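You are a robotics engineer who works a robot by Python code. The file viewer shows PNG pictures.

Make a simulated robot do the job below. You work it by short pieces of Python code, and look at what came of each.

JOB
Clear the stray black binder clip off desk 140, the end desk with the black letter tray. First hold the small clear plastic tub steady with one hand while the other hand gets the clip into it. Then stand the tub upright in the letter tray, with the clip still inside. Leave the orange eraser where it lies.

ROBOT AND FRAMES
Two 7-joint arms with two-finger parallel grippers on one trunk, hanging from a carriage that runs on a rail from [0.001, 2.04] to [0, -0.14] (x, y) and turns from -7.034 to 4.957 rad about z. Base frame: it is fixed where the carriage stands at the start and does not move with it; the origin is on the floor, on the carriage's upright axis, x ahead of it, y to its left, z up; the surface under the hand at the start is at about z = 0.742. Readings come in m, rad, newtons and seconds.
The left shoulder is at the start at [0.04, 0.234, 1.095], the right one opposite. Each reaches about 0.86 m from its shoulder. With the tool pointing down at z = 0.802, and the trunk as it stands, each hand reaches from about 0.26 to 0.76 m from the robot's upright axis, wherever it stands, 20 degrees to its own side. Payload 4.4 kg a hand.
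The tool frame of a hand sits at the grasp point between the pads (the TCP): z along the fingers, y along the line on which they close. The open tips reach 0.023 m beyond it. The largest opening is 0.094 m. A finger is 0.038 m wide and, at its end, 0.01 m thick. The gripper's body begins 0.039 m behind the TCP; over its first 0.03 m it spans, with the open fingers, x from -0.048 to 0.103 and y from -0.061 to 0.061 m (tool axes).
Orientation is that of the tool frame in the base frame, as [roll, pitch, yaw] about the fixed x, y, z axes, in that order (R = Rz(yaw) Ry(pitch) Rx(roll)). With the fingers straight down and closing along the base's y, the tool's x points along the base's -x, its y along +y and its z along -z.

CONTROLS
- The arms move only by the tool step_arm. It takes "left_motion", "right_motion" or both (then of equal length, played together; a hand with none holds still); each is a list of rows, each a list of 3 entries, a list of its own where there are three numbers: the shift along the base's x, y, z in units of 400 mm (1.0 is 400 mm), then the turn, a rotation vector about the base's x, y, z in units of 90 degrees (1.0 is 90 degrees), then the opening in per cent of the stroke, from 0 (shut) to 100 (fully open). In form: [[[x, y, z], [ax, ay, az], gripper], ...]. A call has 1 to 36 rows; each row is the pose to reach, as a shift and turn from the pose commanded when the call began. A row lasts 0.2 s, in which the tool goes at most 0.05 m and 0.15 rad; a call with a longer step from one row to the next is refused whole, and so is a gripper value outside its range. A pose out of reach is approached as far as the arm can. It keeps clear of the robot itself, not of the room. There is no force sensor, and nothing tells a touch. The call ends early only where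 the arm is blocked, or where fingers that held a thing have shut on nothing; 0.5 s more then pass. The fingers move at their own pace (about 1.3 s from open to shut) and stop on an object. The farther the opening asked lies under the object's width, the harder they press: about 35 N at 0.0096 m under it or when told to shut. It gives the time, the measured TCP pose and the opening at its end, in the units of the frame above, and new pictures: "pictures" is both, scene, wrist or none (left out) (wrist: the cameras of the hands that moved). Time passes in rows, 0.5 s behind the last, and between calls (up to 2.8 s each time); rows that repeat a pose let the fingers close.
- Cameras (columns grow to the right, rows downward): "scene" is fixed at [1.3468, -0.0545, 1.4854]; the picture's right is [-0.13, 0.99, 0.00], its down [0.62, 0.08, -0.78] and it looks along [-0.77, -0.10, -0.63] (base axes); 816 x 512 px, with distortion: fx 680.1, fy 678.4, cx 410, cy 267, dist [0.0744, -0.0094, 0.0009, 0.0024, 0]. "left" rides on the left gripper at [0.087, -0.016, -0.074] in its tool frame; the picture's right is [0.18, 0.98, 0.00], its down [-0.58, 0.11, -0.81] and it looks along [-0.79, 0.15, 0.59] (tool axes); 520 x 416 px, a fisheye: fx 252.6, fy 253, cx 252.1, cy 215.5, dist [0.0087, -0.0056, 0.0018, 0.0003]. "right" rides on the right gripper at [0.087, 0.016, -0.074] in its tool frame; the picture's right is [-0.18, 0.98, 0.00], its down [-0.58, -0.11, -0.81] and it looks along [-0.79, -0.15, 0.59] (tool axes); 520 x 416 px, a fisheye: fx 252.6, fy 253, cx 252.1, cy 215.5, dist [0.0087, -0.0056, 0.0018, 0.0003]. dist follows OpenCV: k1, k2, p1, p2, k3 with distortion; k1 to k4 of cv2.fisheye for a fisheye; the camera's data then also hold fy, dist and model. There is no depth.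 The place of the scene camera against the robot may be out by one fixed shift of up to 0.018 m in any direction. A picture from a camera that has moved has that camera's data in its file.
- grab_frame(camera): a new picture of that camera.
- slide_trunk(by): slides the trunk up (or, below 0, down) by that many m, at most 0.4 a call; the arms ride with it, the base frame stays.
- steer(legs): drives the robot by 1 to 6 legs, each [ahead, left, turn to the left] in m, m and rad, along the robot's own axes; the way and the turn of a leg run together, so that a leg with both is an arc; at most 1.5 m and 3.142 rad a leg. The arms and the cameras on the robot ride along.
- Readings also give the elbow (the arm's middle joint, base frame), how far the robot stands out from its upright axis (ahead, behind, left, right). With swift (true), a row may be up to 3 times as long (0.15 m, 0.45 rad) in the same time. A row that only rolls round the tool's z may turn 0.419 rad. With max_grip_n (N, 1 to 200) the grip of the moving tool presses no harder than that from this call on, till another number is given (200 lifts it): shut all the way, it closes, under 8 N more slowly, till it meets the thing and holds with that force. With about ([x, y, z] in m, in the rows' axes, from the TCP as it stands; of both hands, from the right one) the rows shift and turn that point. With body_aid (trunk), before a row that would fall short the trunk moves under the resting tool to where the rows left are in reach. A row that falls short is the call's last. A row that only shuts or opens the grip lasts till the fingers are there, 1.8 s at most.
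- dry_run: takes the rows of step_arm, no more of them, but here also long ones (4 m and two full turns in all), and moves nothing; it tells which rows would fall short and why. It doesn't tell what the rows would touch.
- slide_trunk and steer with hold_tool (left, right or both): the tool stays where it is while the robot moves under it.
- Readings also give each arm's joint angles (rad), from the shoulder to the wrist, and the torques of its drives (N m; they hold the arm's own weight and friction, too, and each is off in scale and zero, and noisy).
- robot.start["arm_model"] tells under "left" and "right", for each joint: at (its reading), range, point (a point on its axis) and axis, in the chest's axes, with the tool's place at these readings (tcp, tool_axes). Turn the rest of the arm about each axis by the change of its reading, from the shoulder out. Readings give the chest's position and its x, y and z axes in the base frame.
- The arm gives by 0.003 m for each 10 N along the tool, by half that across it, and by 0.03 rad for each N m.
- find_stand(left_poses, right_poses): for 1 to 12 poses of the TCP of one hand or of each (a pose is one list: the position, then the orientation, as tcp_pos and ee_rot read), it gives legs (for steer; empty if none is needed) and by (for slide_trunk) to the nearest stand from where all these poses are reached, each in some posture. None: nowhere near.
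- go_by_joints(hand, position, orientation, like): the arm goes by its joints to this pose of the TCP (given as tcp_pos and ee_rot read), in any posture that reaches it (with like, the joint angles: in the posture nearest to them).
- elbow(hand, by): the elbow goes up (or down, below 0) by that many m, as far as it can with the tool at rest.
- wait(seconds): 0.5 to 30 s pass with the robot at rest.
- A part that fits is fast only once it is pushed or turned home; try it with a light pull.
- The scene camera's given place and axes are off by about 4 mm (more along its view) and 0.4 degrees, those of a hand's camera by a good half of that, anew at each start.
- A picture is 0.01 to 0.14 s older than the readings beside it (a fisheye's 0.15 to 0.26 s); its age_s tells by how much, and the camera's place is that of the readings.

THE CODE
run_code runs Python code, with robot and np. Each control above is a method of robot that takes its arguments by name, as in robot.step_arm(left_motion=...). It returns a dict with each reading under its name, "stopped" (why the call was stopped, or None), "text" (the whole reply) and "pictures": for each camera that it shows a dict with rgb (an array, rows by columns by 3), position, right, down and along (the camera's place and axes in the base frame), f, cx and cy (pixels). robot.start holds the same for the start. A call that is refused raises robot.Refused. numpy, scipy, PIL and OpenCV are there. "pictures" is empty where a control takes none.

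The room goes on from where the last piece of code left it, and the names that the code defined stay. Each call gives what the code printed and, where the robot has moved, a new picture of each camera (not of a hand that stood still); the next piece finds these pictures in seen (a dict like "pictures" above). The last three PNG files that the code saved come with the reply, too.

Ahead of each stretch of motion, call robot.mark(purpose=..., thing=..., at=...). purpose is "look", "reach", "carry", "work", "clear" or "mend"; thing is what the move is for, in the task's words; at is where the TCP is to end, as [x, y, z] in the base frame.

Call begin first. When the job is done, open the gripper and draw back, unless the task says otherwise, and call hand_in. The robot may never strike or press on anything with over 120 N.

Request:
begin()

```text
The code runs in /workdir/runs/start0.
t: 0.0
left_tcp_pos: [0.5298, 0.2279, 1.0797]
left_ee_rot: [3.141, 0.001, -3.142]
left_gripper_width: 0.0941
left_joint angles: [1.546, 0.707, -1.115, 1.696, 1.611, -2.011, 0.995]
left_joint torques: [18.61, 1.08, 12.53, -0.75, 0.08, -0.06, -0.01]
left_elbow: [0.3441, 0.4561, 1.0987]
right_tcp_pos: [0.5857, -0.2418, 1.0354]
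right_ee_rot: [-3.141, 0.0, 3.141]
right_gripper_width: 0.0943
right_joint angles: [1.421, 0.63, -1.03, 1.501, 1.403, -2.011, 0.801]
right_joint torques: [14.65, -0.93, 10.85, 1.86, 0.11, 0.17, -0.11]
right_elbow: [0.355, -0.4353, 1.0641]
trunk travel left (down, up): [-0.232, 0.538]
robot x, y, heading: [0.0004, 0.0043, -0.002]
stands out: [0.641, 0.094, 0.538, 0.517]
chest position: [0.0002, -0.0005, 1.0946]
chest axes: [[1.0, 0.0, 0.0], [0.0, 1.0, 0.0], [0.0, 0.0, 1.0]]
at 0 s; pictures: scene, right, left
```

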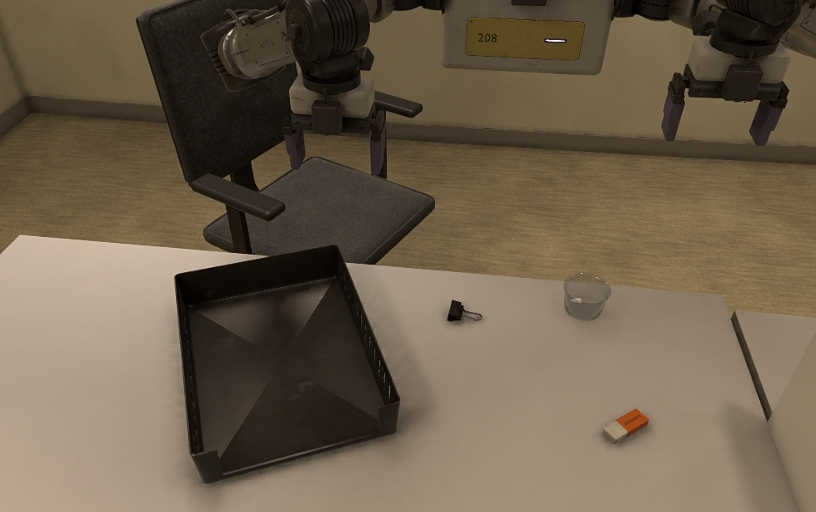

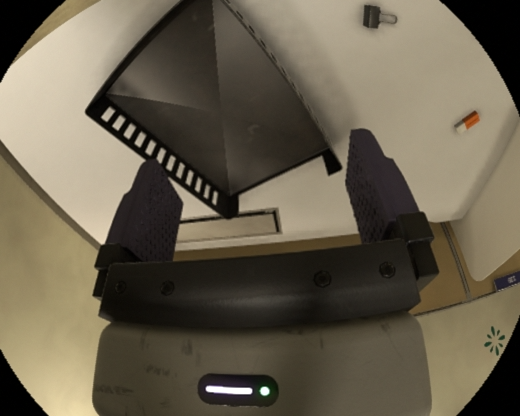

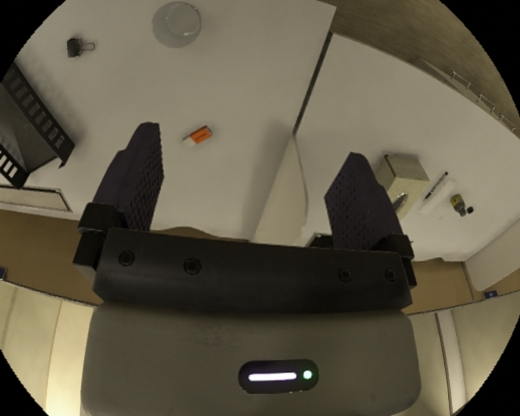

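```python
import cv2, numpy as np
from PIL import Image
s=robot.start
print(s.keys())
for k,p in s['pictures'].items():
    print(k,{a:(b if a!='rgb' else b.shape) for a,b in p.items()})
print(s['arm_model'])
def crop(p,box,name,sc=6):
    im=Image.fromarray(np.asarray(p['rgb']).astype(np.uint8)).crop(box)
    im=im.resize((im.width*sc,im.height*sc),Image.BICUBIC); im.save(name)
P=s['pictures']
crop(P['scene'],(430,255,630,345),'a.png',6)
crop(P['left'],(50,0,230,80),'b.png',6)
crop(P['right'],(340,0,420,50),'c.png',10)
```

```text
dict_keys(['stopped', 'text', 't', 'left_tcp_pos', 'left_ee_rot', 'left_gripper_width', 'left_joint angles', 'left_joint torques', 'left_elbow', 'right_tcp_pos', 'right_ee_rot', 'right_gripper_width', 'right_joint angles', 'right_joint torques', 'right_elbow', 'trunk travel left (down, up)', 'robot x, y, heading', 'stands out', 'chest position', 'chest axes', 'pictures', 'arm_model'])
scene {'position': array([ 1.3468, -0.0545,  1.4854]), 'right': array([-0.128 ,  0.9918,  0.    ]), 'down': array([ 0.6227,  0.0803, -0.7783]), 'along': array([-0.7719, -0.0996, -0.6278]), 'f': 680.1, 'cx': 410.0, 'cy': 267.0, 'fy': 678.4, 'dist': array([ 0.0744, -0.0094,  0.0009,  0.0024,  0.    ]), 'model': 'radial', 'age_s': 0.111, 'rgb': (512, 816, 3)}
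right {'position': array([ 0.4991, -0.2251,  1.1095]), 'right': array([ 1.836e-01,  9.830e-01, -4.000e-04]), 'down': array([ 0.5815, -0.1083,  0.8063]), 'along': array([ 0.7926, -0.1483, -0.5915]), 'f': 252.6, 'cx': 252.1, 'cy': 215.5, 'fy': 253.0, 'dist': array([ 0.0087, -0.0056,  0.0018,  0.0003]), 'model': 'fisheye', 'age_s': 0.214, 'rgb': (416, 520, 3)}
left {'position': array([0.4419, 0.2119, 1.1536]), 'right': array([-1.843e-01,  9.829e-01, -1.000e-04]), 'down': array([0.5801, 0.1088, 0.8073]), 'along': array([ 0.7935,  0.1487, -0.5902]), 'f': 252.6, 'cx': 252.1, 'cy': 215.5, 'fy': 253.0, 'dist': array([ 0.0087, -0.0056,  0.0018,  0.0003]), 'model': 'fisheye', 'age_s': 0.22, 'rgb': (416, 520, 3)}
{'left': {'at': [1.54671, 0.70686, -1.11474, 1.69733, 1.61042, -2.0101, 0.99536], 'range': [[-1.15192, 2.96706], [-0.40143, 2.56563], [-2.56563, 2.56563], [0.03491, 2.51327], [-2.86234, 2.86234], [-2.00713, 2.00713], [-3.00197, 3.00197]], 'point': [[0.04, 0.1614, 0.0], [0.04, 0.2343, 0.0], [0.1254, 0.3073, -0.002], [0.3432, 0.4562, 0.0065], [0.4205, 0.3946, 0.0519], [0.5296, 0.2266, 0.146], [0.5296, 0.2266, 0.091]], 'axis': [[0.0, -1.0, 0.0], [0.0242, 0.0, 0.9997], [-0.7602, -0.6494, 0.0184], [0.2643, -0.3349, -0.9044], [-0.4929, 0.7592, -0.4251], [-0.8388, -0.5444, 0.0003], [0.0004, 0.0001, 1.0]], 'slides': [False, False, False, False, False, False, False], 'tcp': [0.5296, 0.2266, -0.016], 'tool_axes': [[-1.0, -0.0002, 0.0004], [-0.0002, 1.0, -0.0001], [-0.0004, -0.0001, -1.0]]}, 'right': {'at': [1.42105, 0.62971, -1.02922, 1.50133, 1.40324, -2.0101, 0.80076], 'range': [[-1.15192, 2.96706], [-0.40143, 2.56563], [-2.56563, 2.56563], [0.03491, 2.51327], [-2.86234, 2.86234], [-2.00713, 2.00713], [-3.00197, 3.00197]], 'point': [[0.04, -0.1614, 0.0], [0.04, -0.2344, 0.0], [0.1298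, -0.3005, -0.0135], [0.3573, -0.4332, -0.0316], [0.4466, -0.3854, 0.008], [0.586, -0.2415, 0.1021], [0.586, -0.2416, 0.0471]], 'axis': [[0.0, -1.0, 0.0], [-0.1492, 0.0, -0.9888], [0.7991, -0.5889, -0.1206], [-0.1723, -0.4166, 0.8926], [0.6299, 0.6501, 0.425], [0.7179, -0.6961, 0.0006], [0.0002, -0.0006, -1.0]], 'slides': [False, False, False, False, False, False, False], 'tcp': [0.586, -0.2416, -0.0599], 'tool_axes': [[-1.0, -0.0001, -0.0002], [-0.0001, 1.0, -0.0006], [0.0002, -0.0006, -1.0]]}}
at 0 s; pictures: a.png, b.png, c.png
```

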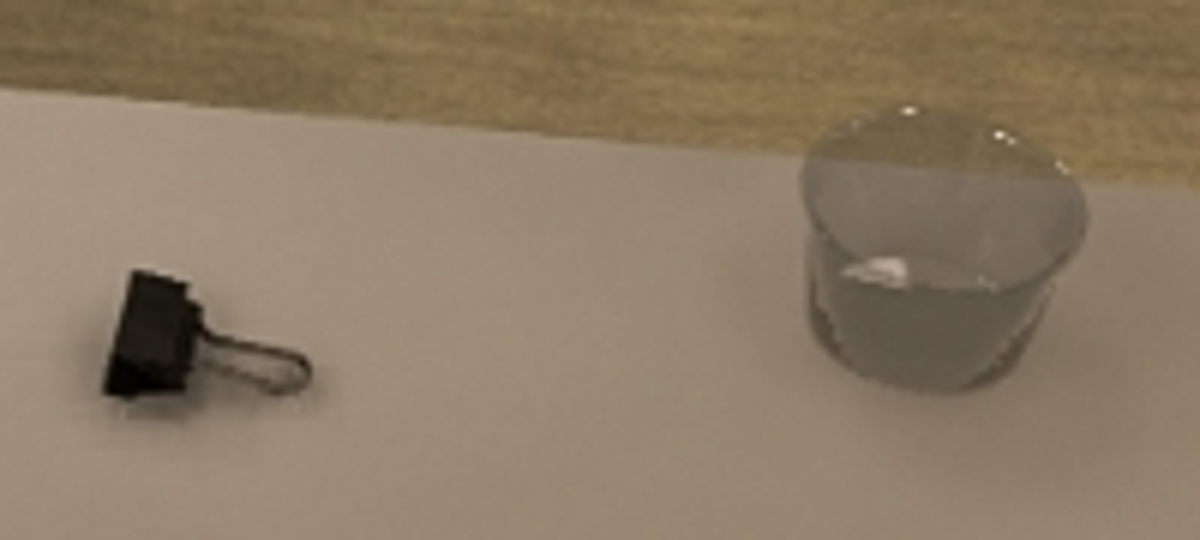

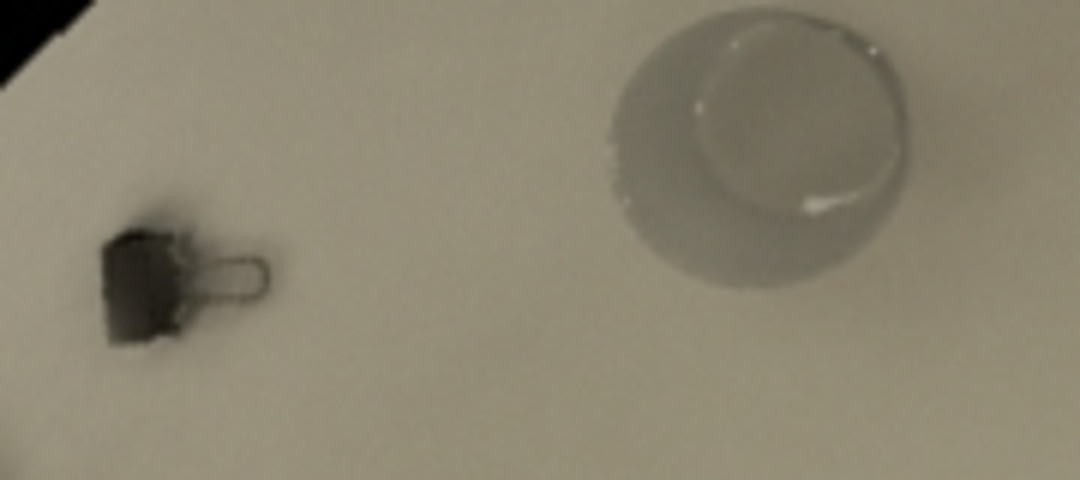

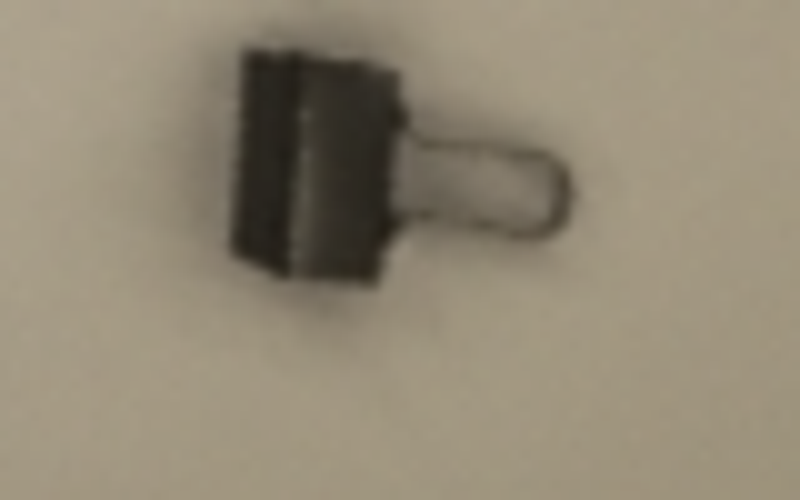

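```python
from scipy.spatial.transform import Rotation as Rot
from scipy.optimize import least_squares
def KD(p): return np.array([[p['f'],0,p['cx']],[0,p['fy'],p['cy']],[0,0,1.]]),np.array(p['dist'],float)
def CR(p): return np.array([p['right'],p['down'],p['along']]).T
def ray(p,uv):
    K,D=KD(p); a=np.array([[uv]],float)
    n=(cv2.fisheye.undistortPoints(a,K,D) if p['model']=='fisheye' else cv2.undistortPoints(a,K,D))[0,0]
    d=CR(p)@np.array([n[0],n[1],1]); return np.array(p['position']),d/np.linalg.norm(d)
def onz(p,uv,z=0.742):
    o,d=ray(p,uv); return o+d*(z-o[2])/d[2]
def proj(p,X):
    X=np.atleast_2d(X); c=(X-p['position'])@CR(p); K,D=KD(p)
    if p['model']=='fisheye':
        r=np.hypot(c[:,0],c[:,1]); th=np.arctan2(r,c[:,2]); td=th*(1+D[0]*th**2+D[1]*th**4+D[2]*th**6+D[3]*th**8)
        return np.c_[K[0,0]*td*c[:,0]/r+K[0,2],K[1,1]*td*c[:,1]/r+K[1,2]]
    return cv2.projectPoints(c,np.zeros(3),np.zeros(3),K,D)[0][:,0]
def tri(obs):
    A=np.zeros((3,3));b=np.zeros(3);R=[]
    for p,uv in obs:
        o,d=ray(p,uv);M=np.eye(3)-np.outer(d,d);A+=M;b+=M@o;R.append((M,o))
    X=np.linalg.solve(A,b); return X,[round(float(np.linalg.norm(M@(X-o))),4) for M,o in R]
np.set_printoptions(precision=4,suppress=True)
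S,L,Rr=P['scene'],P['left'],P['right']
def cu(x,y,box,sc): return (box[0]+(x+.5)/sc-.5, box[1]+(y+.5)/sc-.5)
a=lambda x,y:cu(x,y,(430,255),6); b=lambda x,y:cu(x,y,(50,0),6); c=lambda x,y:cu(x,y,(340,0),10)
print('handle tip',tri([(S,a(312,372)),(L,b(270,278)),(Rr,c(572,195))]), tri([(L,b(270,278)),(Rr,c(572,195))]))
print('top back far corner (x small)',tri([(S,a(135,270)),(L,b(103,248)),(Rr,c(305,53))]))
print('top back near corner',tri([(S,a(112,360)),(L,b(108,346)),(Rr,c(291,278))]))
for nm,p,uv in [('R bot',Rr,c(243,50)),('R bot2',Rr,c(231,255)),('S bot2',S,a(104,393)),('R mouth1',Rr,c(400,72)),('R mouth2',Rr,c(380,287)),('S mouth2',S,a(185,392)),('tubL',L,b(798,115)),('tubS',S,a(925,322))]:
    print(nm,onz(p,uv))
print('tub bottom',tri([(L,b(798,115)),(S,a(925,322))]))
print('tub top',tri([(L,b(760,148)),(S,a(944,198))]))
print('eraser',tri([(S,(626,425)),(L,(198,135.5)),(Rr,(467.5,121.5))]))
crop(S,(160,230,420,500),'a.png',4)
crop(Rr,(70,0,360,230),'b.png',4)
crop(L,(0,50,100,200),'c.png',6)
```

```text
handle tip (array([ 0.5624, -0.037 ,  0.7548]), [0.0074, 0.0067, 0.0021]) (array([ 0.5647, -0.0329,  0.7487]), [0.0008, 0.0008])
top back far corner (x small) (array([ 0.5431, -0.0846,  0.7677]), [0.0078, 0.0065, 0.0022])
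top back near corner (array([ 0.5754, -0.0878,  0.7668]), [0.0073, 0.0053, 0.0034])
R bot [ 0.5479 -0.0813  0.742 ]
R bot2 [ 0.5795 -0.0836  0.742 ]
S bot2 [ 0.5586 -0.0972  0.742 ]
R mouth1 [ 0.5498 -0.0574  0.742 ]
R mouth2 [ 0.5836 -0.0601  0.742 ]
S mouth2 [ 0.5554 -0.076   0.742 ]
tubL [0.5212 0.1201 0.742 ]
tubS [0.502  0.1183 0.742 ]
tub bottom (array([0.5178, 0.119 , 0.7542]), [0.0039, 0.0039])
tub top (array([0.5177, 0.1187, 0.7963]), [0.0055, 0.0055])
eraser (array([0.7419, 0.1575, 0.7552]), [0.0043, 0.0042, 0.0025])
at 0 s; pictures: a.png, b.png, c.png
```

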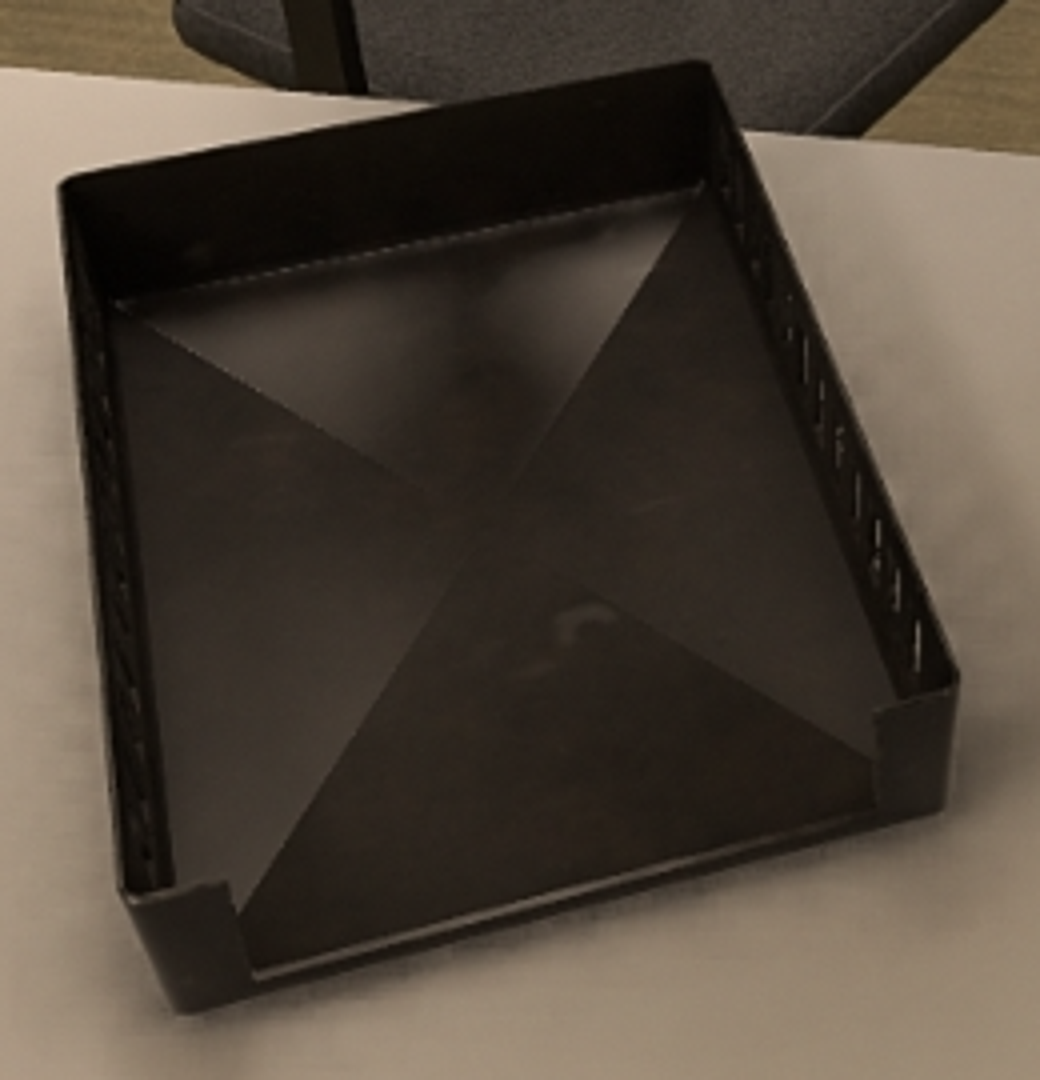

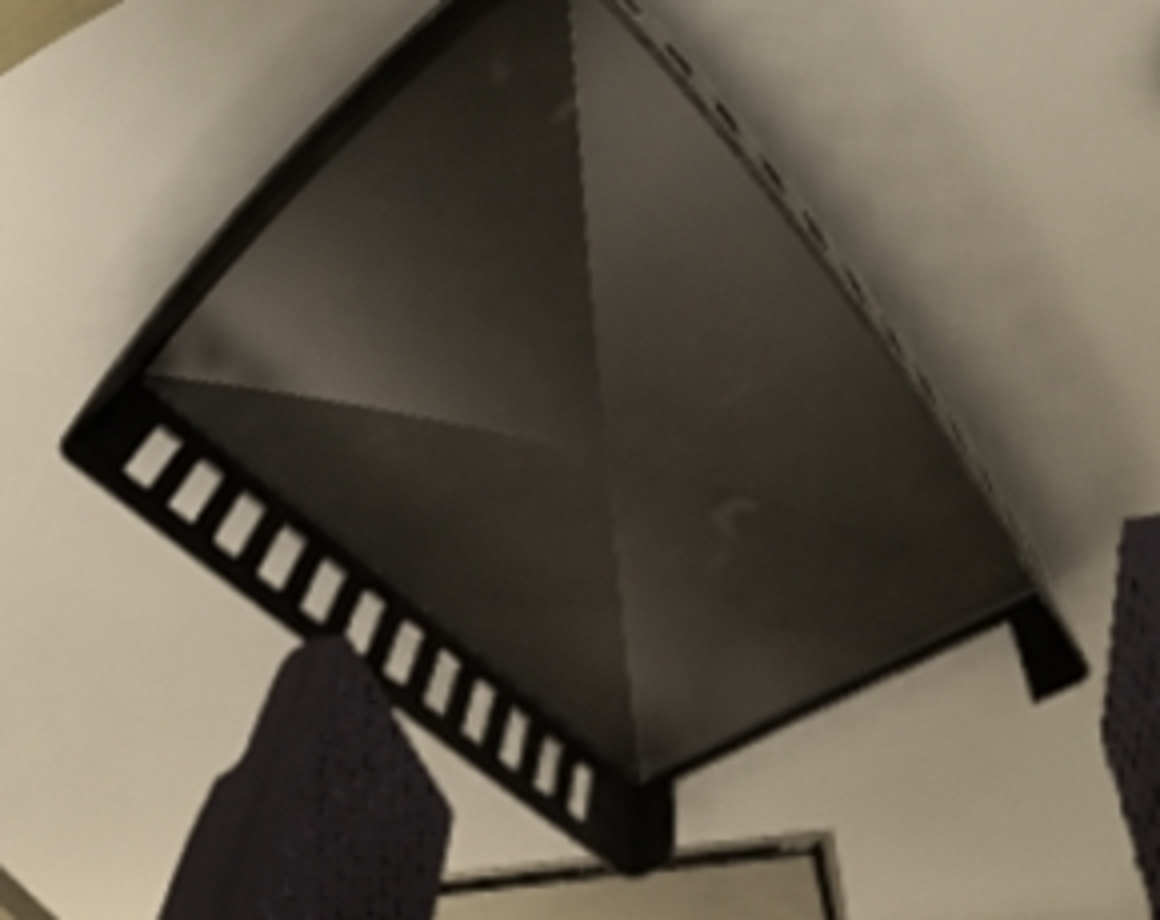

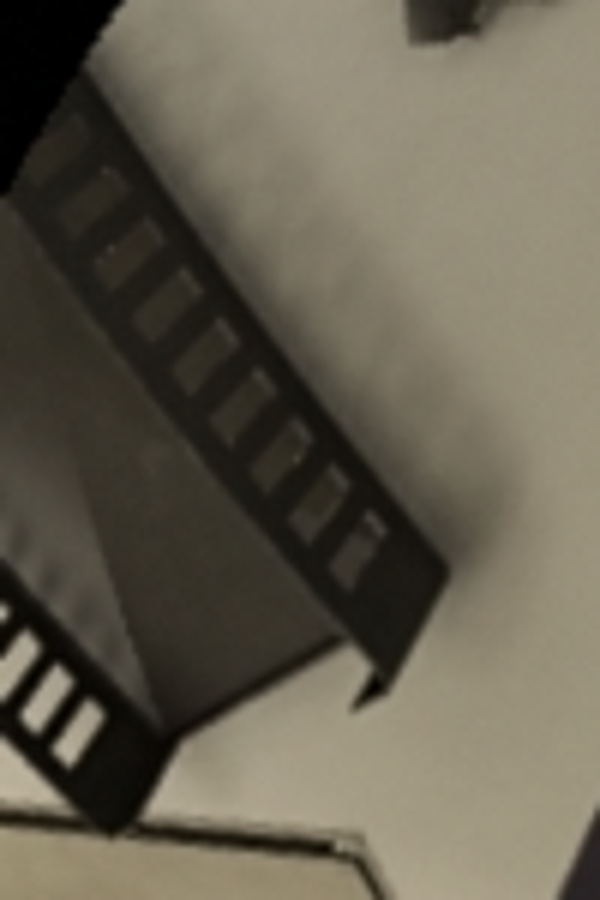

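```python
a2=lambda x,y:cu(x,y,(160,230),4); b2=lambda x,y:cu(x,y,(70,0),4); c2=lambda x,y:cu(x,y,(0,50),6)
feats={
'htip':[('S',a(312,372)),('L',b(270,278)),('R',c(572,195))],
'ctop1':[('S',a(135,270)),('L',b(103,248)),('R',c(305,53))],
'ctop2':[('S',a(112,360)),('L',b(108,346)),('R',c(291,278))],
'cbot2':[('S',a(104,393)),('R',c(231,255))],
'tubb':[('L',b(798,115)),('S',a(925,322))],
'tubt':[('L',b(760,148)),('S',a(944,198))],
'eraser':[('S',(626,425)),('L',(198,135.5)),('R',(467.5,121.5))],
'trayFLtop':[('S',a2(957,678)),('R',b2(1087,672)),('L',c2(388,690))],
'trayFLtab':[('S',a2(875,710)),('R',b2(1035,701)),('L',c2(352,712))],
'trayFLbot':[('S',a2(944,810)),('L',c2(449,574))],
'trayFRtop':[('S',a2(124,897)),('R',b2(635,874)),('L',c2(115,836))],
'trayBRtop':[('S',a2(62,183)),('R',b2(62,448))],
'trayBRfloor':[('S',a2(112,301)),('R',b2(141,377))],
'mark':[('S',a2(585,615)),('R',b2(732,512))],
}
import copy
def adj(p,dt,dr):
    q=dict(p); R=Rot.from_rotvec(dr).as_matrix(); q['position']=p['position']+dt
    for k in('right','down','along'): q[k]=R@p[k]
    return q
names=list(feats)
def cams(x): return {'S':adj(S,x[0:3],x[3:6]),'L':adj(L,x[6:9],x[9:12]),'R':adj(Rr,x[12:15],x[15:18])}
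def res(x):
    C=cams(x); r=[]
    for i,n in enumerate(names):
        X=x[18+3*i:21+3*i]
        for k,uv in feats[n]: r+=list((proj(C[k],X)[0]-uv)/0.7)
        if n in('cbot2','trayFLbot','tubb'): r.append((X[2]-0.743)/0.003)
    r+=list(x[0:3]/0.011)+list(x[3:6]/0.005)+list(x[6:9]/0.002)+list(x[9:12]/0.004)+list(x[12:15]/0.002)+list(x[15:18]/0.004)
    return np.array(r)
C0={'S':S,'L':L,'R':Rr}
x0=np.r_[np.zeros(18),np.concatenate([tri([(C0[k],uv) for k,uv in feats[n]])[0] for n in names])]
sol=least_squares(res,x0,loss='soft_l1')
print(sol.cost,sol.x[:18].reshape(6,3))
for i,n in enumerate(names): print(n,sol.x[18+3*i:21+3*i])
C=cams(sol.x); Sadj=(sol.x[0:3].copy(),sol.x[3:6].copy())
print('BL top',onz(C['S'],a2(708,62),0.807),'BL floor',onz(C['S'],a2(703,188),0.746))
for nm,z,pts in [('top',0.79,[(800,180),(1088,213),(910,106),(975,292)]),('bot',0.743,[(808,305),(1040,335),(940,392)])]:
    print(nm,[onz(C['S'],a(*q),z) for q in pts])
for nm,z,pts in [('top',0.79,[(610,150),(908,135),(765,7),(750,290)]),('bot',0.743,[(697,110),(902,120),(790,15),(805,215)])]:
    print(nm,[onz(C['L'],b(*q),z) for q in pts])
```

```text
9.529517229339131 [[ 0.0027  0.0087 -0.0128]
 [ 0.0022 -0.0007  0.001 ]
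 [ 0.0004  0.0007 -0.0002]
 [ 0.0026 -0.0005  0.0003]
 [-0.0005 -0.001  -0.0003]
 [-0.0046  0.0002 -0.0008]]
htip [ 0.5653 -0.0338  0.7451]
ctop1 [ 0.5454 -0.0818  0.758 ]
ctop2 [ 0.5786 -0.0847  0.7572]
cbot2 [ 0.5782 -0.0871  0.7436]
tubb [0.5217 0.1234 0.7437]
tubt [0.5218 0.1229 0.7862]
eraser [0.7478 0.162  0.7467]
trayFLtop [ 0.7969 -0.1308  0.8079]
trayFLtab [ 0.8117 -0.1539  0.807 ]
trayFLbot [ 0.7981 -0.1354  0.7435]
trayFRtop [ 0.9055 -0.3565  0.8062]
trayBRtop [ 0.6003 -0.5021  0.8071]
trayBRfloor [ 0.6033 -0.4937  0.7509]
mark [ 0.7364 -0.2709  0.7486]
BL top [ 0.4923 -0.2758  0.807 ] BL floor [ 0.4997 -0.2805  0.746 ]
top [array([0.5237, 0.0857, 0.79  ]), array([0.5271, 0.1569, 0.79  ]), array([0.4894, 0.1154, 0.79  ]), array([0.5615, 0.1265, 0.79  ])]
bot [array([0.5184, 0.0946, 0.743 ]), array([0.5221, 0.1537, 0.743 ]), array([0.5478, 0.1265, 0.743 ])]
top [array([0.5222, 0.0883, 0.79  ]), array([0.5158, 0.1581, 0.79  ]), array([0.4864, 0.123 , 0.79  ]), array([0.5576, 0.1238, 0.79  ])]
bot [array([0.5211, 0.0955, 0.743 ]), array([0.5213, 0.1491, 0.743 ]), array([0.4941, 0.1179, 0.743 ]), array([0.5498, 0.1261, 0.743 ])]
at 0 s; pictures: none, as the robot has not moved
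```

```python
def cropg(p,box,name,sc=6,g=0.55):
    im=(255*(np.asarray(p['rgb'])/255.)**g).astype(np.uint8)
    im=Image.fromarray(im).crop(box); im.resize((im.width*sc,im.height*sc),Image.BICUBIC).save(name)
cropg(S,(190,0,430,190),'a.png',5)
cropg(S,(640,0,816,160),'b.png',6)
cropg(L,(60,100,440,330),'c.png',3)
for nm,uv in [('desk edge',(590,283)),('desk corner L',(724,295)),('desk corner R',(19,235)),('divider foot',(770,421))]: print(nm,onz(C['S'],uv))
print('divider foot L',onz(C['L'],(294,135)))
for nm,uv,z in [('seat',(435,200),0.47),('seat',(205,232),0.47),('seat',(315,157),0.47),('arm',(283,207),0.68),('arm',(420,107),0.68),('back top',(137,17),1.0),('back top',(137,17),0.9)]: print(nm,onz(C['S'],uv,z))
```

```text
desk edge [0.4556 0.1391 0.742 ]
desk corner L [0.4575 0.3465 0.742 ]
desk corner R [ 0.4541 -0.8612  0.742 ]
divider foot [0.7098 0.3476 0.742 ]
divider foot L [0.7154 0.3495 0.742 ]
seat [-0.1725 -0.1744  0.47  ]
seat [ 0.0484 -0.7278  0.47  ]
seat [-0.3529 -0.5454  0.47  ]
arm [ 0.2146 -0.4577  0.68  ]
arm [-0.2857 -0.2308  0.68  ]
back top [ 0.0636 -0.7534  1.    ]
back top [-0.2085 -0.9032  0.9   ]
at 0 s; pictures: a.png, b.png, c.png
```

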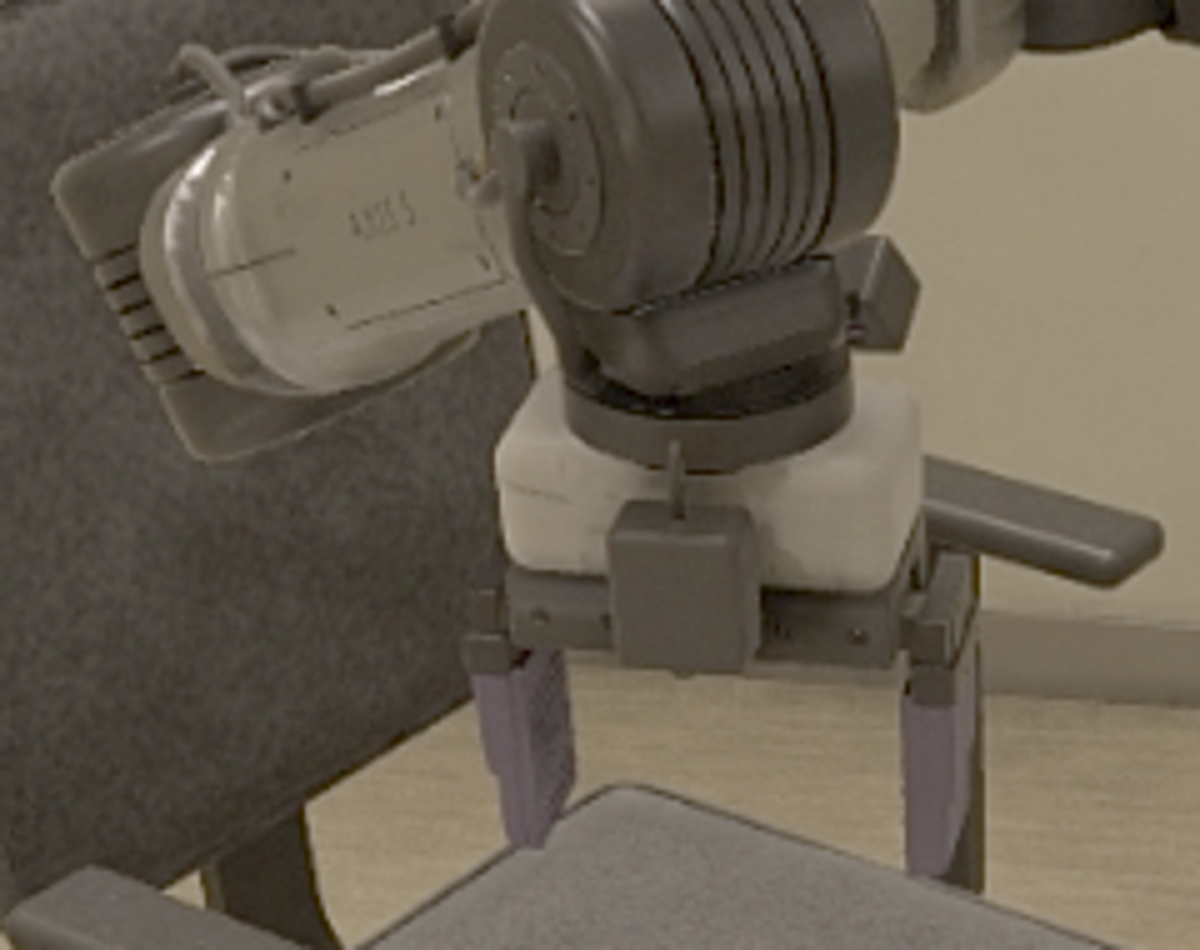

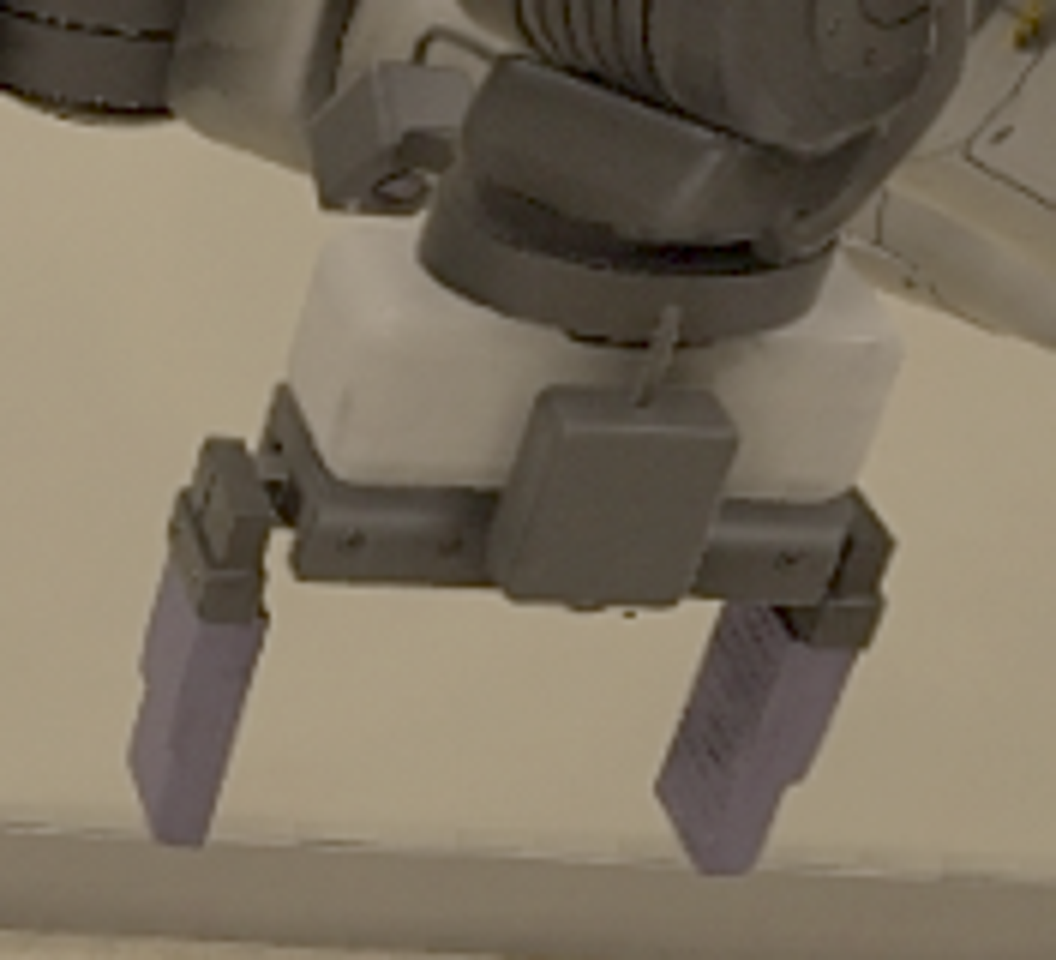

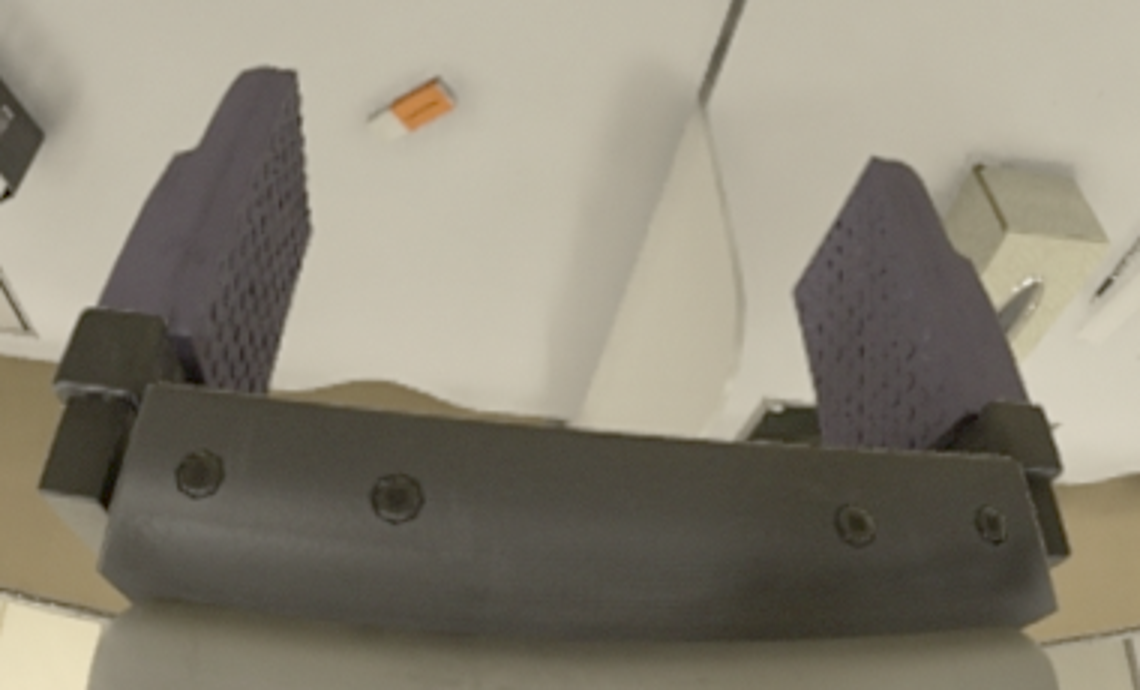

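```python
def pose(r,h): return np.array(r[h+'_tcp_pos']),Rot.from_euler('xyz',r[h+'_ee_rot']).as_matrix()
pL,RL=pose(s,'left')
def onplane_tool(p,uv,pt,Rt,ax,val):
    o,d=ray(p,uv); o=Rt.T@(o-pt); d=Rt.T@d; return o+d*(val-o[ax])/d[ax]
c3=lambda x,y:cu(x,y,(60,100),3)
for q,v in [((296,70),-.047),((312,228),-.047),((270,392),-.047),((195,345),-.047),((873,156),.047),((793,292),.047),((822,445),.047)]:
    print(q,onplane_tool(L,c3(*q),pL,RL,1,v))
AM=s['arm_model']; chest=np.array(s['chest position'])
def fk(h,q,ch=None,Rc=np.eye(3)):
    m=AM[h]; R=np.eye(3); t=np.zeros(3); pts=[]
    ch=chest if ch is None else ch
    for i in range(7):
        p=np.array(m['point'][i]); ax=np.array(m['axis'][i]); ax=ax/np.linalg.norm(ax)
        pts.append(Rc@(R@p+t)+ch)
        Ri=Rot.from_rotvec(ax*(q[i]-m['at'][i])).as_matrix()
        t=R@(p-Ri@p)+t; R=R@Ri
    return Rc@(R@np.array(m['tcp'])+t)+ch, Rc@R@np.array(m['tool_axes']).T, np.array(pts)
def ik(h,p,R,q0,ch=None,Rc=np.eye(3),w=0.003):
    rg=np.array(AM[h]['range'])
    def f(q):
        pp,RR,_=fk(h,q,ch,Rc); return np.r_[pp-p,0.2*Rot.from_matrix(RR@R.T).as_rotvec(),w*(q-q0)]
    r=least_squares(f,np.clip(q0,rg[:,0]+1e-4,rg[:,1]-1e-4),bounds=(rg[:,0],rg[:,1])); return r.x,np.linalg.norm(r.fun[:6])
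def ori(azx,tilt):
    # vertical tool with its x toward azimuth azx; tilt>0 swings fingers toward azx (camera on top)
    az=np.radians(azx); t=np.radians(tilt); u=np.array([np.cos(az),np.sin(az),0]); k=np.array([0,0,1.])
    z=-k*np.cos(t)+u*np.sin(t); x=u*np.cos(t)+k*np.sin(t); return np.c_[x,np.cross(z,x),z]
def track(h,p0,R0,p1,R1,q,n=15,**kw):
    rv=Rot.from_matrix(R1@R0.T).as_rotvec(); e=0
    for u in np.linspace(0,1,n+1)[1:]:
        q,er=ik(h,p0+(p1-p0)*u,Rot.from_rotvec(rv*u).as_matrix()@R0,q,**kw); e=max(e,er)
    return q,e
tub=np.array([0.5217,0.123,0.742])
for az in (250,270,285,300,320):
  for tl in (50,65):
    q,e=track('left',pL,RL,tub+[0,0,.038],ori(az,tl),np.array(s['left_joint angles']))
    print(az,tl,q.round(2),round(e,4),fk('left',q)[2][3])
def row(p0,R0,p,R,g): return [list(map(float,(p-p0)/0.4)),list(map(float,Rot.from_matrix(R@R0.T).as_rotvec()/(np.pi/2))),float(g)]
for az in (270,300):
    d=robot.dry_run(left_motion=[row(pL,RL,tub+[0,0,.038],ori(az,62),100)]); print(d['text'])
```

```text
(296, 70) [ 0.0214 -0.047   0.0218]
(312, 228) [-0.0148 -0.047   0.0232]
(270, 392) [-0.0179 -0.047  -0.011 ]
(195, 345) [ 0.0174 -0.047  -0.0272]
(873, 156) [0.0218 0.047  0.022 ]
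(793, 292) [-0.0144  0.047   0.0219]
(822, 445) [-0.0153  0.047  -0.0123]
250 50 [ 0.89  0.62 -1.07  1.46  1.87 -1.3   1.8 ] 0.0 [0.2982 0.4289 0.9032]
250 65 [ 0.82  0.59 -1.01  1.35  2.1  -1.32  1.62] 0.0 [0.2895 0.4216 0.8853]
270 50 [ 0.81  0.7  -1.04  1.64  1.71 -1.02  2.14] 0.0 [0.2698 0.4552 0.8959]
270 65 [ 0.71  0.69 -0.95  1.56  1.99 -0.96  1.87] 0.0 [0.2519 0.4527 0.8745]
285 50 [ 0.75  0.74 -1.02  1.76  1.48 -0.85  2.49] 0.0 [0.2523 0.4677 0.8908]
285 65 [ 0.64  0.75 -0.95  1.71  1.79 -0.68  2.15] 0.0 [0.2298 0.4695 0.8716]
300 50 [ 0.67  0.74 -0.97  1.86  1.12 -0.8   2.92] 0.0 [0.2353 0.4681 0.8749]
300 65 [ 0.56  0.76 -0.91  1.83  1.31 -0.51  2.67] 0.0 [0.2094 0.4732 0.8595]
320 50 [ 0.27  0.34 -0.4   1.97  0.59 -1.19  3.  ] 0.0001 [0.1625 0.3488 0.7584]
320 65 [ 0.21  0.44 -0.45  1.96  0.65 -0.79  3.  ] 0.0001 [0.1391 0.3807 0.7631]
every row is in reach
every row is in reach
at 0 s; pictures: scene
```

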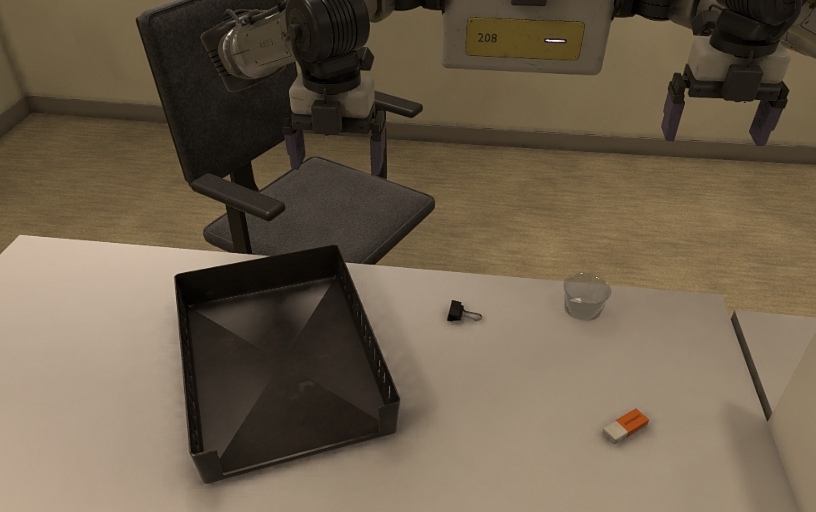

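```python
pR,RR=pose(s,'right')
RLg=ori(268,55); rim=np.array([0.5217,0.123,0.786])
pLg=rim-0.010*RLg[:,2]; pLpre=pLg-0.065*RLg[:,2]
RRg=ori(265.5,0); back=np.array([0.562,-0.084,0.742]); pRg=back-0.019*RRg[:,0]+[0,0,0.025]; pRpre=pRg+[0,0,0.06]
RRd=ori(88+180,-45); pRd=rim+np.array([0,-0.008,0.021])
print(RRd, pLg,pLpre,pRg)
qL,e=track('left',pL,RL,pLg,RLg,np.array(s['left_joint angles'])); print(qL,e,fk('left',qL)[2][3])
qR,e=track('right',pR,RR,pRg,RRg,np.array(s['right_joint angles'])); print(qR,e,fk('right',qR)[2][3])
qR2,e=track('right',pRg,RRg,pRd,RRd,qR); print(qR2,e,fk('right',qR2)[2][3])
d=robot.dry_run(left_motion=[row(pL,RL,pLpre,RLg,100),row(pL,RL,pLg,RLg,75),row(pL,RL,pLg,RLg,75),row(pL,RL,pLg,RLg,75)],
 right_motion=[row(pR,RR,pRpre,RRg,65),row(pR,RR,pRg,RRg,35),row(pR,RR,pRd+[0,-0.06,0.04],RRd,35),row(pR,RR,pRd,RRd,35)]); print(d)
for dy,hd in [(0,0),(-0.14,0),(-0.13,-0.2),(-0.13,-0.3),(0,-0.5)]:
  for az in (295,310):
    Rc=Rot.from_euler('z',hd).as_matrix(); ch=chest+[0,dy,0]
    p0,R0,_=fk('left',qL,ch,Rc)
    q,e=track('left',p0,R0,np.array([0.69,-0.325,0.797]),ori(az,55),qL,ch=ch,Rc=Rc); print(dy,hd,az,q.round(2),round(e,4),fk('left',q,ch,Rc)[2][3])
```

```text
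[[-0.0247 -0.9994  0.0247]
 [-0.7067  0.0349  0.7067]
 [-0.7071  0.     -0.7071]] [0.522  0.1312 0.7917] [0.5238 0.1844 0.829 ] [ 0.5635 -0.0651  0.767 ]
[ 0.7956  0.7185 -1.0094  1.6137  1.8427 -1.0292  2.026 ] 6.257622703593847e-06 [0.2657 0.4604 0.897 ]
[ 1.1405  0.3379 -1.3745  1.4094  1.1645 -1.5487 -0.4564] 6.690834397217417e-06 [ 0.3731 -0.3301  0.9485]
[ 0.9288  0.184  -1.1396  1.4809  1.2627 -1.0474 -0.5085] 2.6096543649161104e-06 [ 0.347  -0.2754  0.8815]
{'stopped': None, 'text': 'every row is in reach', 'every row is in reach': '', 'pictures': {}}
0 0 295 [ 1.22 -0.4  -1.57  0.44  1.77 -0.35  2.56] 0.0652 [0.3523 0.0587 0.98  ]
0 0 310 [ 1.19 -0.4  -1.5   0.46  1.36 -0.32  3.  ] 0.0622 [0.3498 0.0588 0.9732]
-0.14 0 295 [ 1.12 -0.25 -1.08  0.47  1.52 -0.64  2.29] 0.0001 [ 0.3676 -0.0262  0.9545]
-0.14 0 310 [ 1.06 -0.2  -1.1   0.7   0.94 -0.56  3.  ] 0.0 [ 0.3623 -0.0075  0.9298]
-0.13 -0.2 295 [ 1.06  0.11 -1.14  0.92  1.27 -0.61  2.74] 0.0 [0.4151 0.0361 0.9219]
-0.13 -0.2 310 [ 0.82 -0.06 -0.63  1.03  0.53 -0.8   3.  ] 0.0001 [ 0.3626 -0.0057  0.8595]
-0.13 -0.3 295 [ 1.01  0.26 -1.11  1.08  1.16 -0.61  2.89] 0.0 [0.4348 0.0537 0.9118]
-0.13 -0.3 310 [ 0.74  0.01 -0.49  1.17  0.46 -0.88  3.  ] 0.0001 [ 0.3643 -0.0085  0.8353]
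0 -0.5 295 [ 1.01  0.18 -0.96  0.91  0.96 -0.62  3.  ] 0.0001 [0.4529 0.0667 0.9107]
0 -0.5 310 [ 0.79 -0.13 -0.23  0.99  0.19 -0.82  3.  ] 0.0001 [0.3695 0.0009 0.8542]
at 0 s; pictures: scene
```

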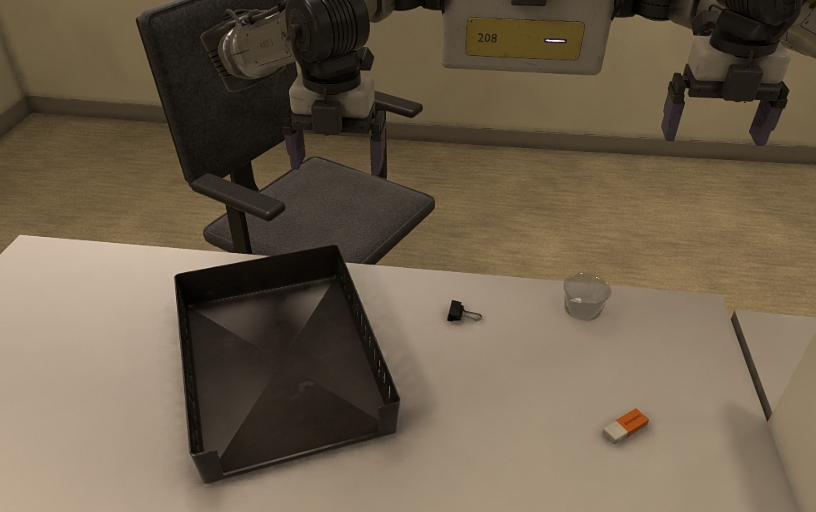

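```python
cmd={'left':(pL.copy(),RL.copy(),100.),'right':(pR.copy(),RR.copy(),100.)}
def ease(u): return u*u*(3-2*u)
def bez(ps,u):
    ps=[np.array(p,float) for p in ps]
    while len(ps)>1: ps=[a*(1-u)+b*u for a,b in zip(ps,ps[1:])]
    return ps[0]
def plan(h,p1,R1,g1,n,via=(),rs=(0,1)):
    p0,R0,g0=cmd[h]; rv=Rot.from_matrix(R1@R0.T).as_rotvec(); out=[]
    for i in range(1,n+1):
        u=ease(i/n); v=ease(np.clip((i/n-rs[0])/(rs[1]-rs[0]),0,1))
        out.append((bez([p0,*via,p1],u),Rot.from_rotvec(rv*v).as_matrix()@R0,g0+(g1-g0)*u))
    return out
def go(left=None,right=None,dry=False,**kw):
    a={}
    for h,pl in(('left',left),('right',right)):
        if pl: a[h+'_motion']=[row(cmd[h][0],cmd[h][1],*x) for x in pl]
    if dry: return robot.dry_run(**a)['text']
    r=robot.step_arm(**a,**kw)
    for h,pl in(('left',left),('right',right)):
        if pl: cmd[h]=pl[-1]
    print(r['text']); return r
pl=plan('left',pLpre,RLg,100,19,via=[pLpre-0.08*RLg[:,2]+[0,0,0.03]])
pr=plan('right',pRpre,RRg,60,19,via=[pRpre+[0,0,0.14]])
print(go(pl,pr,dry=True))
robot.mark(purpose='reach',thing='small clear plastic tub (left hand) and black binder clip (right hand)',at=list(map(float,pLpre)))
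r1=go(pl,pr)
```

```text
every row is in reach
t: 4.3
left_tcp_pos: [0.524, 0.1829, 0.8284]
left_ee_rot: [-3.135, -0.957, -1.608]
left_gripper_width: 0.0941
left_joint angles: [0.99, 0.881, -1.222, 1.642, 2.08, -0.972, 1.925]
left_joint torques: [16.1, 5.38, 12.84, 2.03, 0.55, 0.17, 0.0]
left_elbow: [0.2614, 0.5069, 0.9592]
right_tcp_pos: [0.5654, -0.0634, 0.8275]
right_ee_rot: [3.139, 0.002, -1.649]
right_gripper_width: 0.0579
right_joint angles: [1.326, 0.368, -1.506, 1.471, 1.347, -1.525, -0.393]
right_joint torques: [15.24, -1.07, 11.99, 2.42, 0.12, 0.1, -0.07]
right_elbow: [0.391, -0.34, 1.0117]
left joints allow a turn about the tool's z of: [5.061, -1.571]
right joints allow a turn about the tool's z of: [3.665, -2.618]
trunk travel left (down, up): [-0.232, 0.538]
robot x, y, heading: [0.0004, 0.0043, -0.002]
stands out: [0.617, 0.094, 0.584, 0.41]
chest position: [0.0003, -0.0002, 1.0948]
chest axes: [[1.0, 0.0, 0.0001], [0.0, 1.0, 0.0], [-0.0001, 0.0, 1.0]]
at 4 s; pictures: scene, right, left
```

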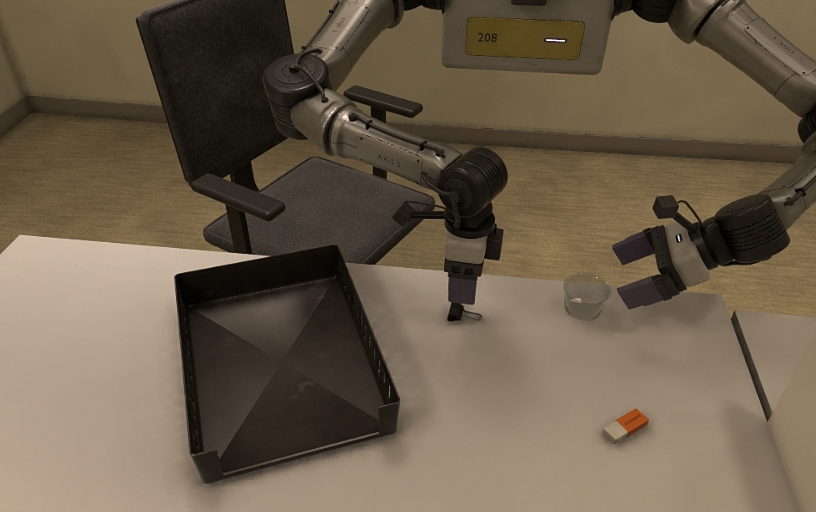

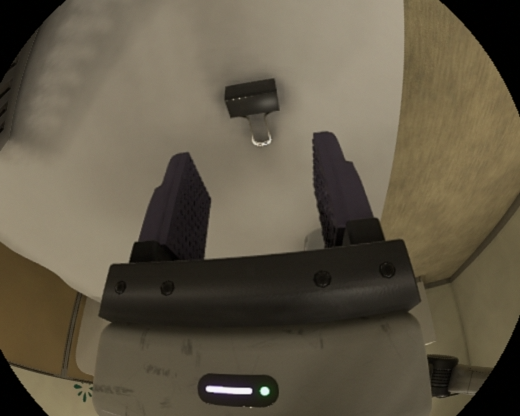

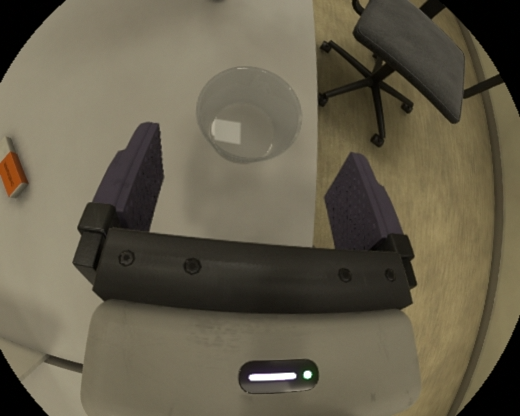

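```python
P1=dict(seen)
cropg(P1['right'],(160,60,350,260),'a.png',6,0.7)
cropg(P1['left'],(180,50,320,180),'b.png',8,1.0)
cropg(P1['scene'],(380,130,816,340),'c.png',3,0.6)
for k in('left','right'): print(P1[k]['position'],P1[k]['along'])
```

```text
[0.5397 0.1928 0.9429] [-0.1444 -0.0224 -0.9893]
[ 0.5421 -0.1502  0.9015] [ 0.2086  0.7782 -0.5924]
at 4 s; pictures: a.png, b.png, c.png
```

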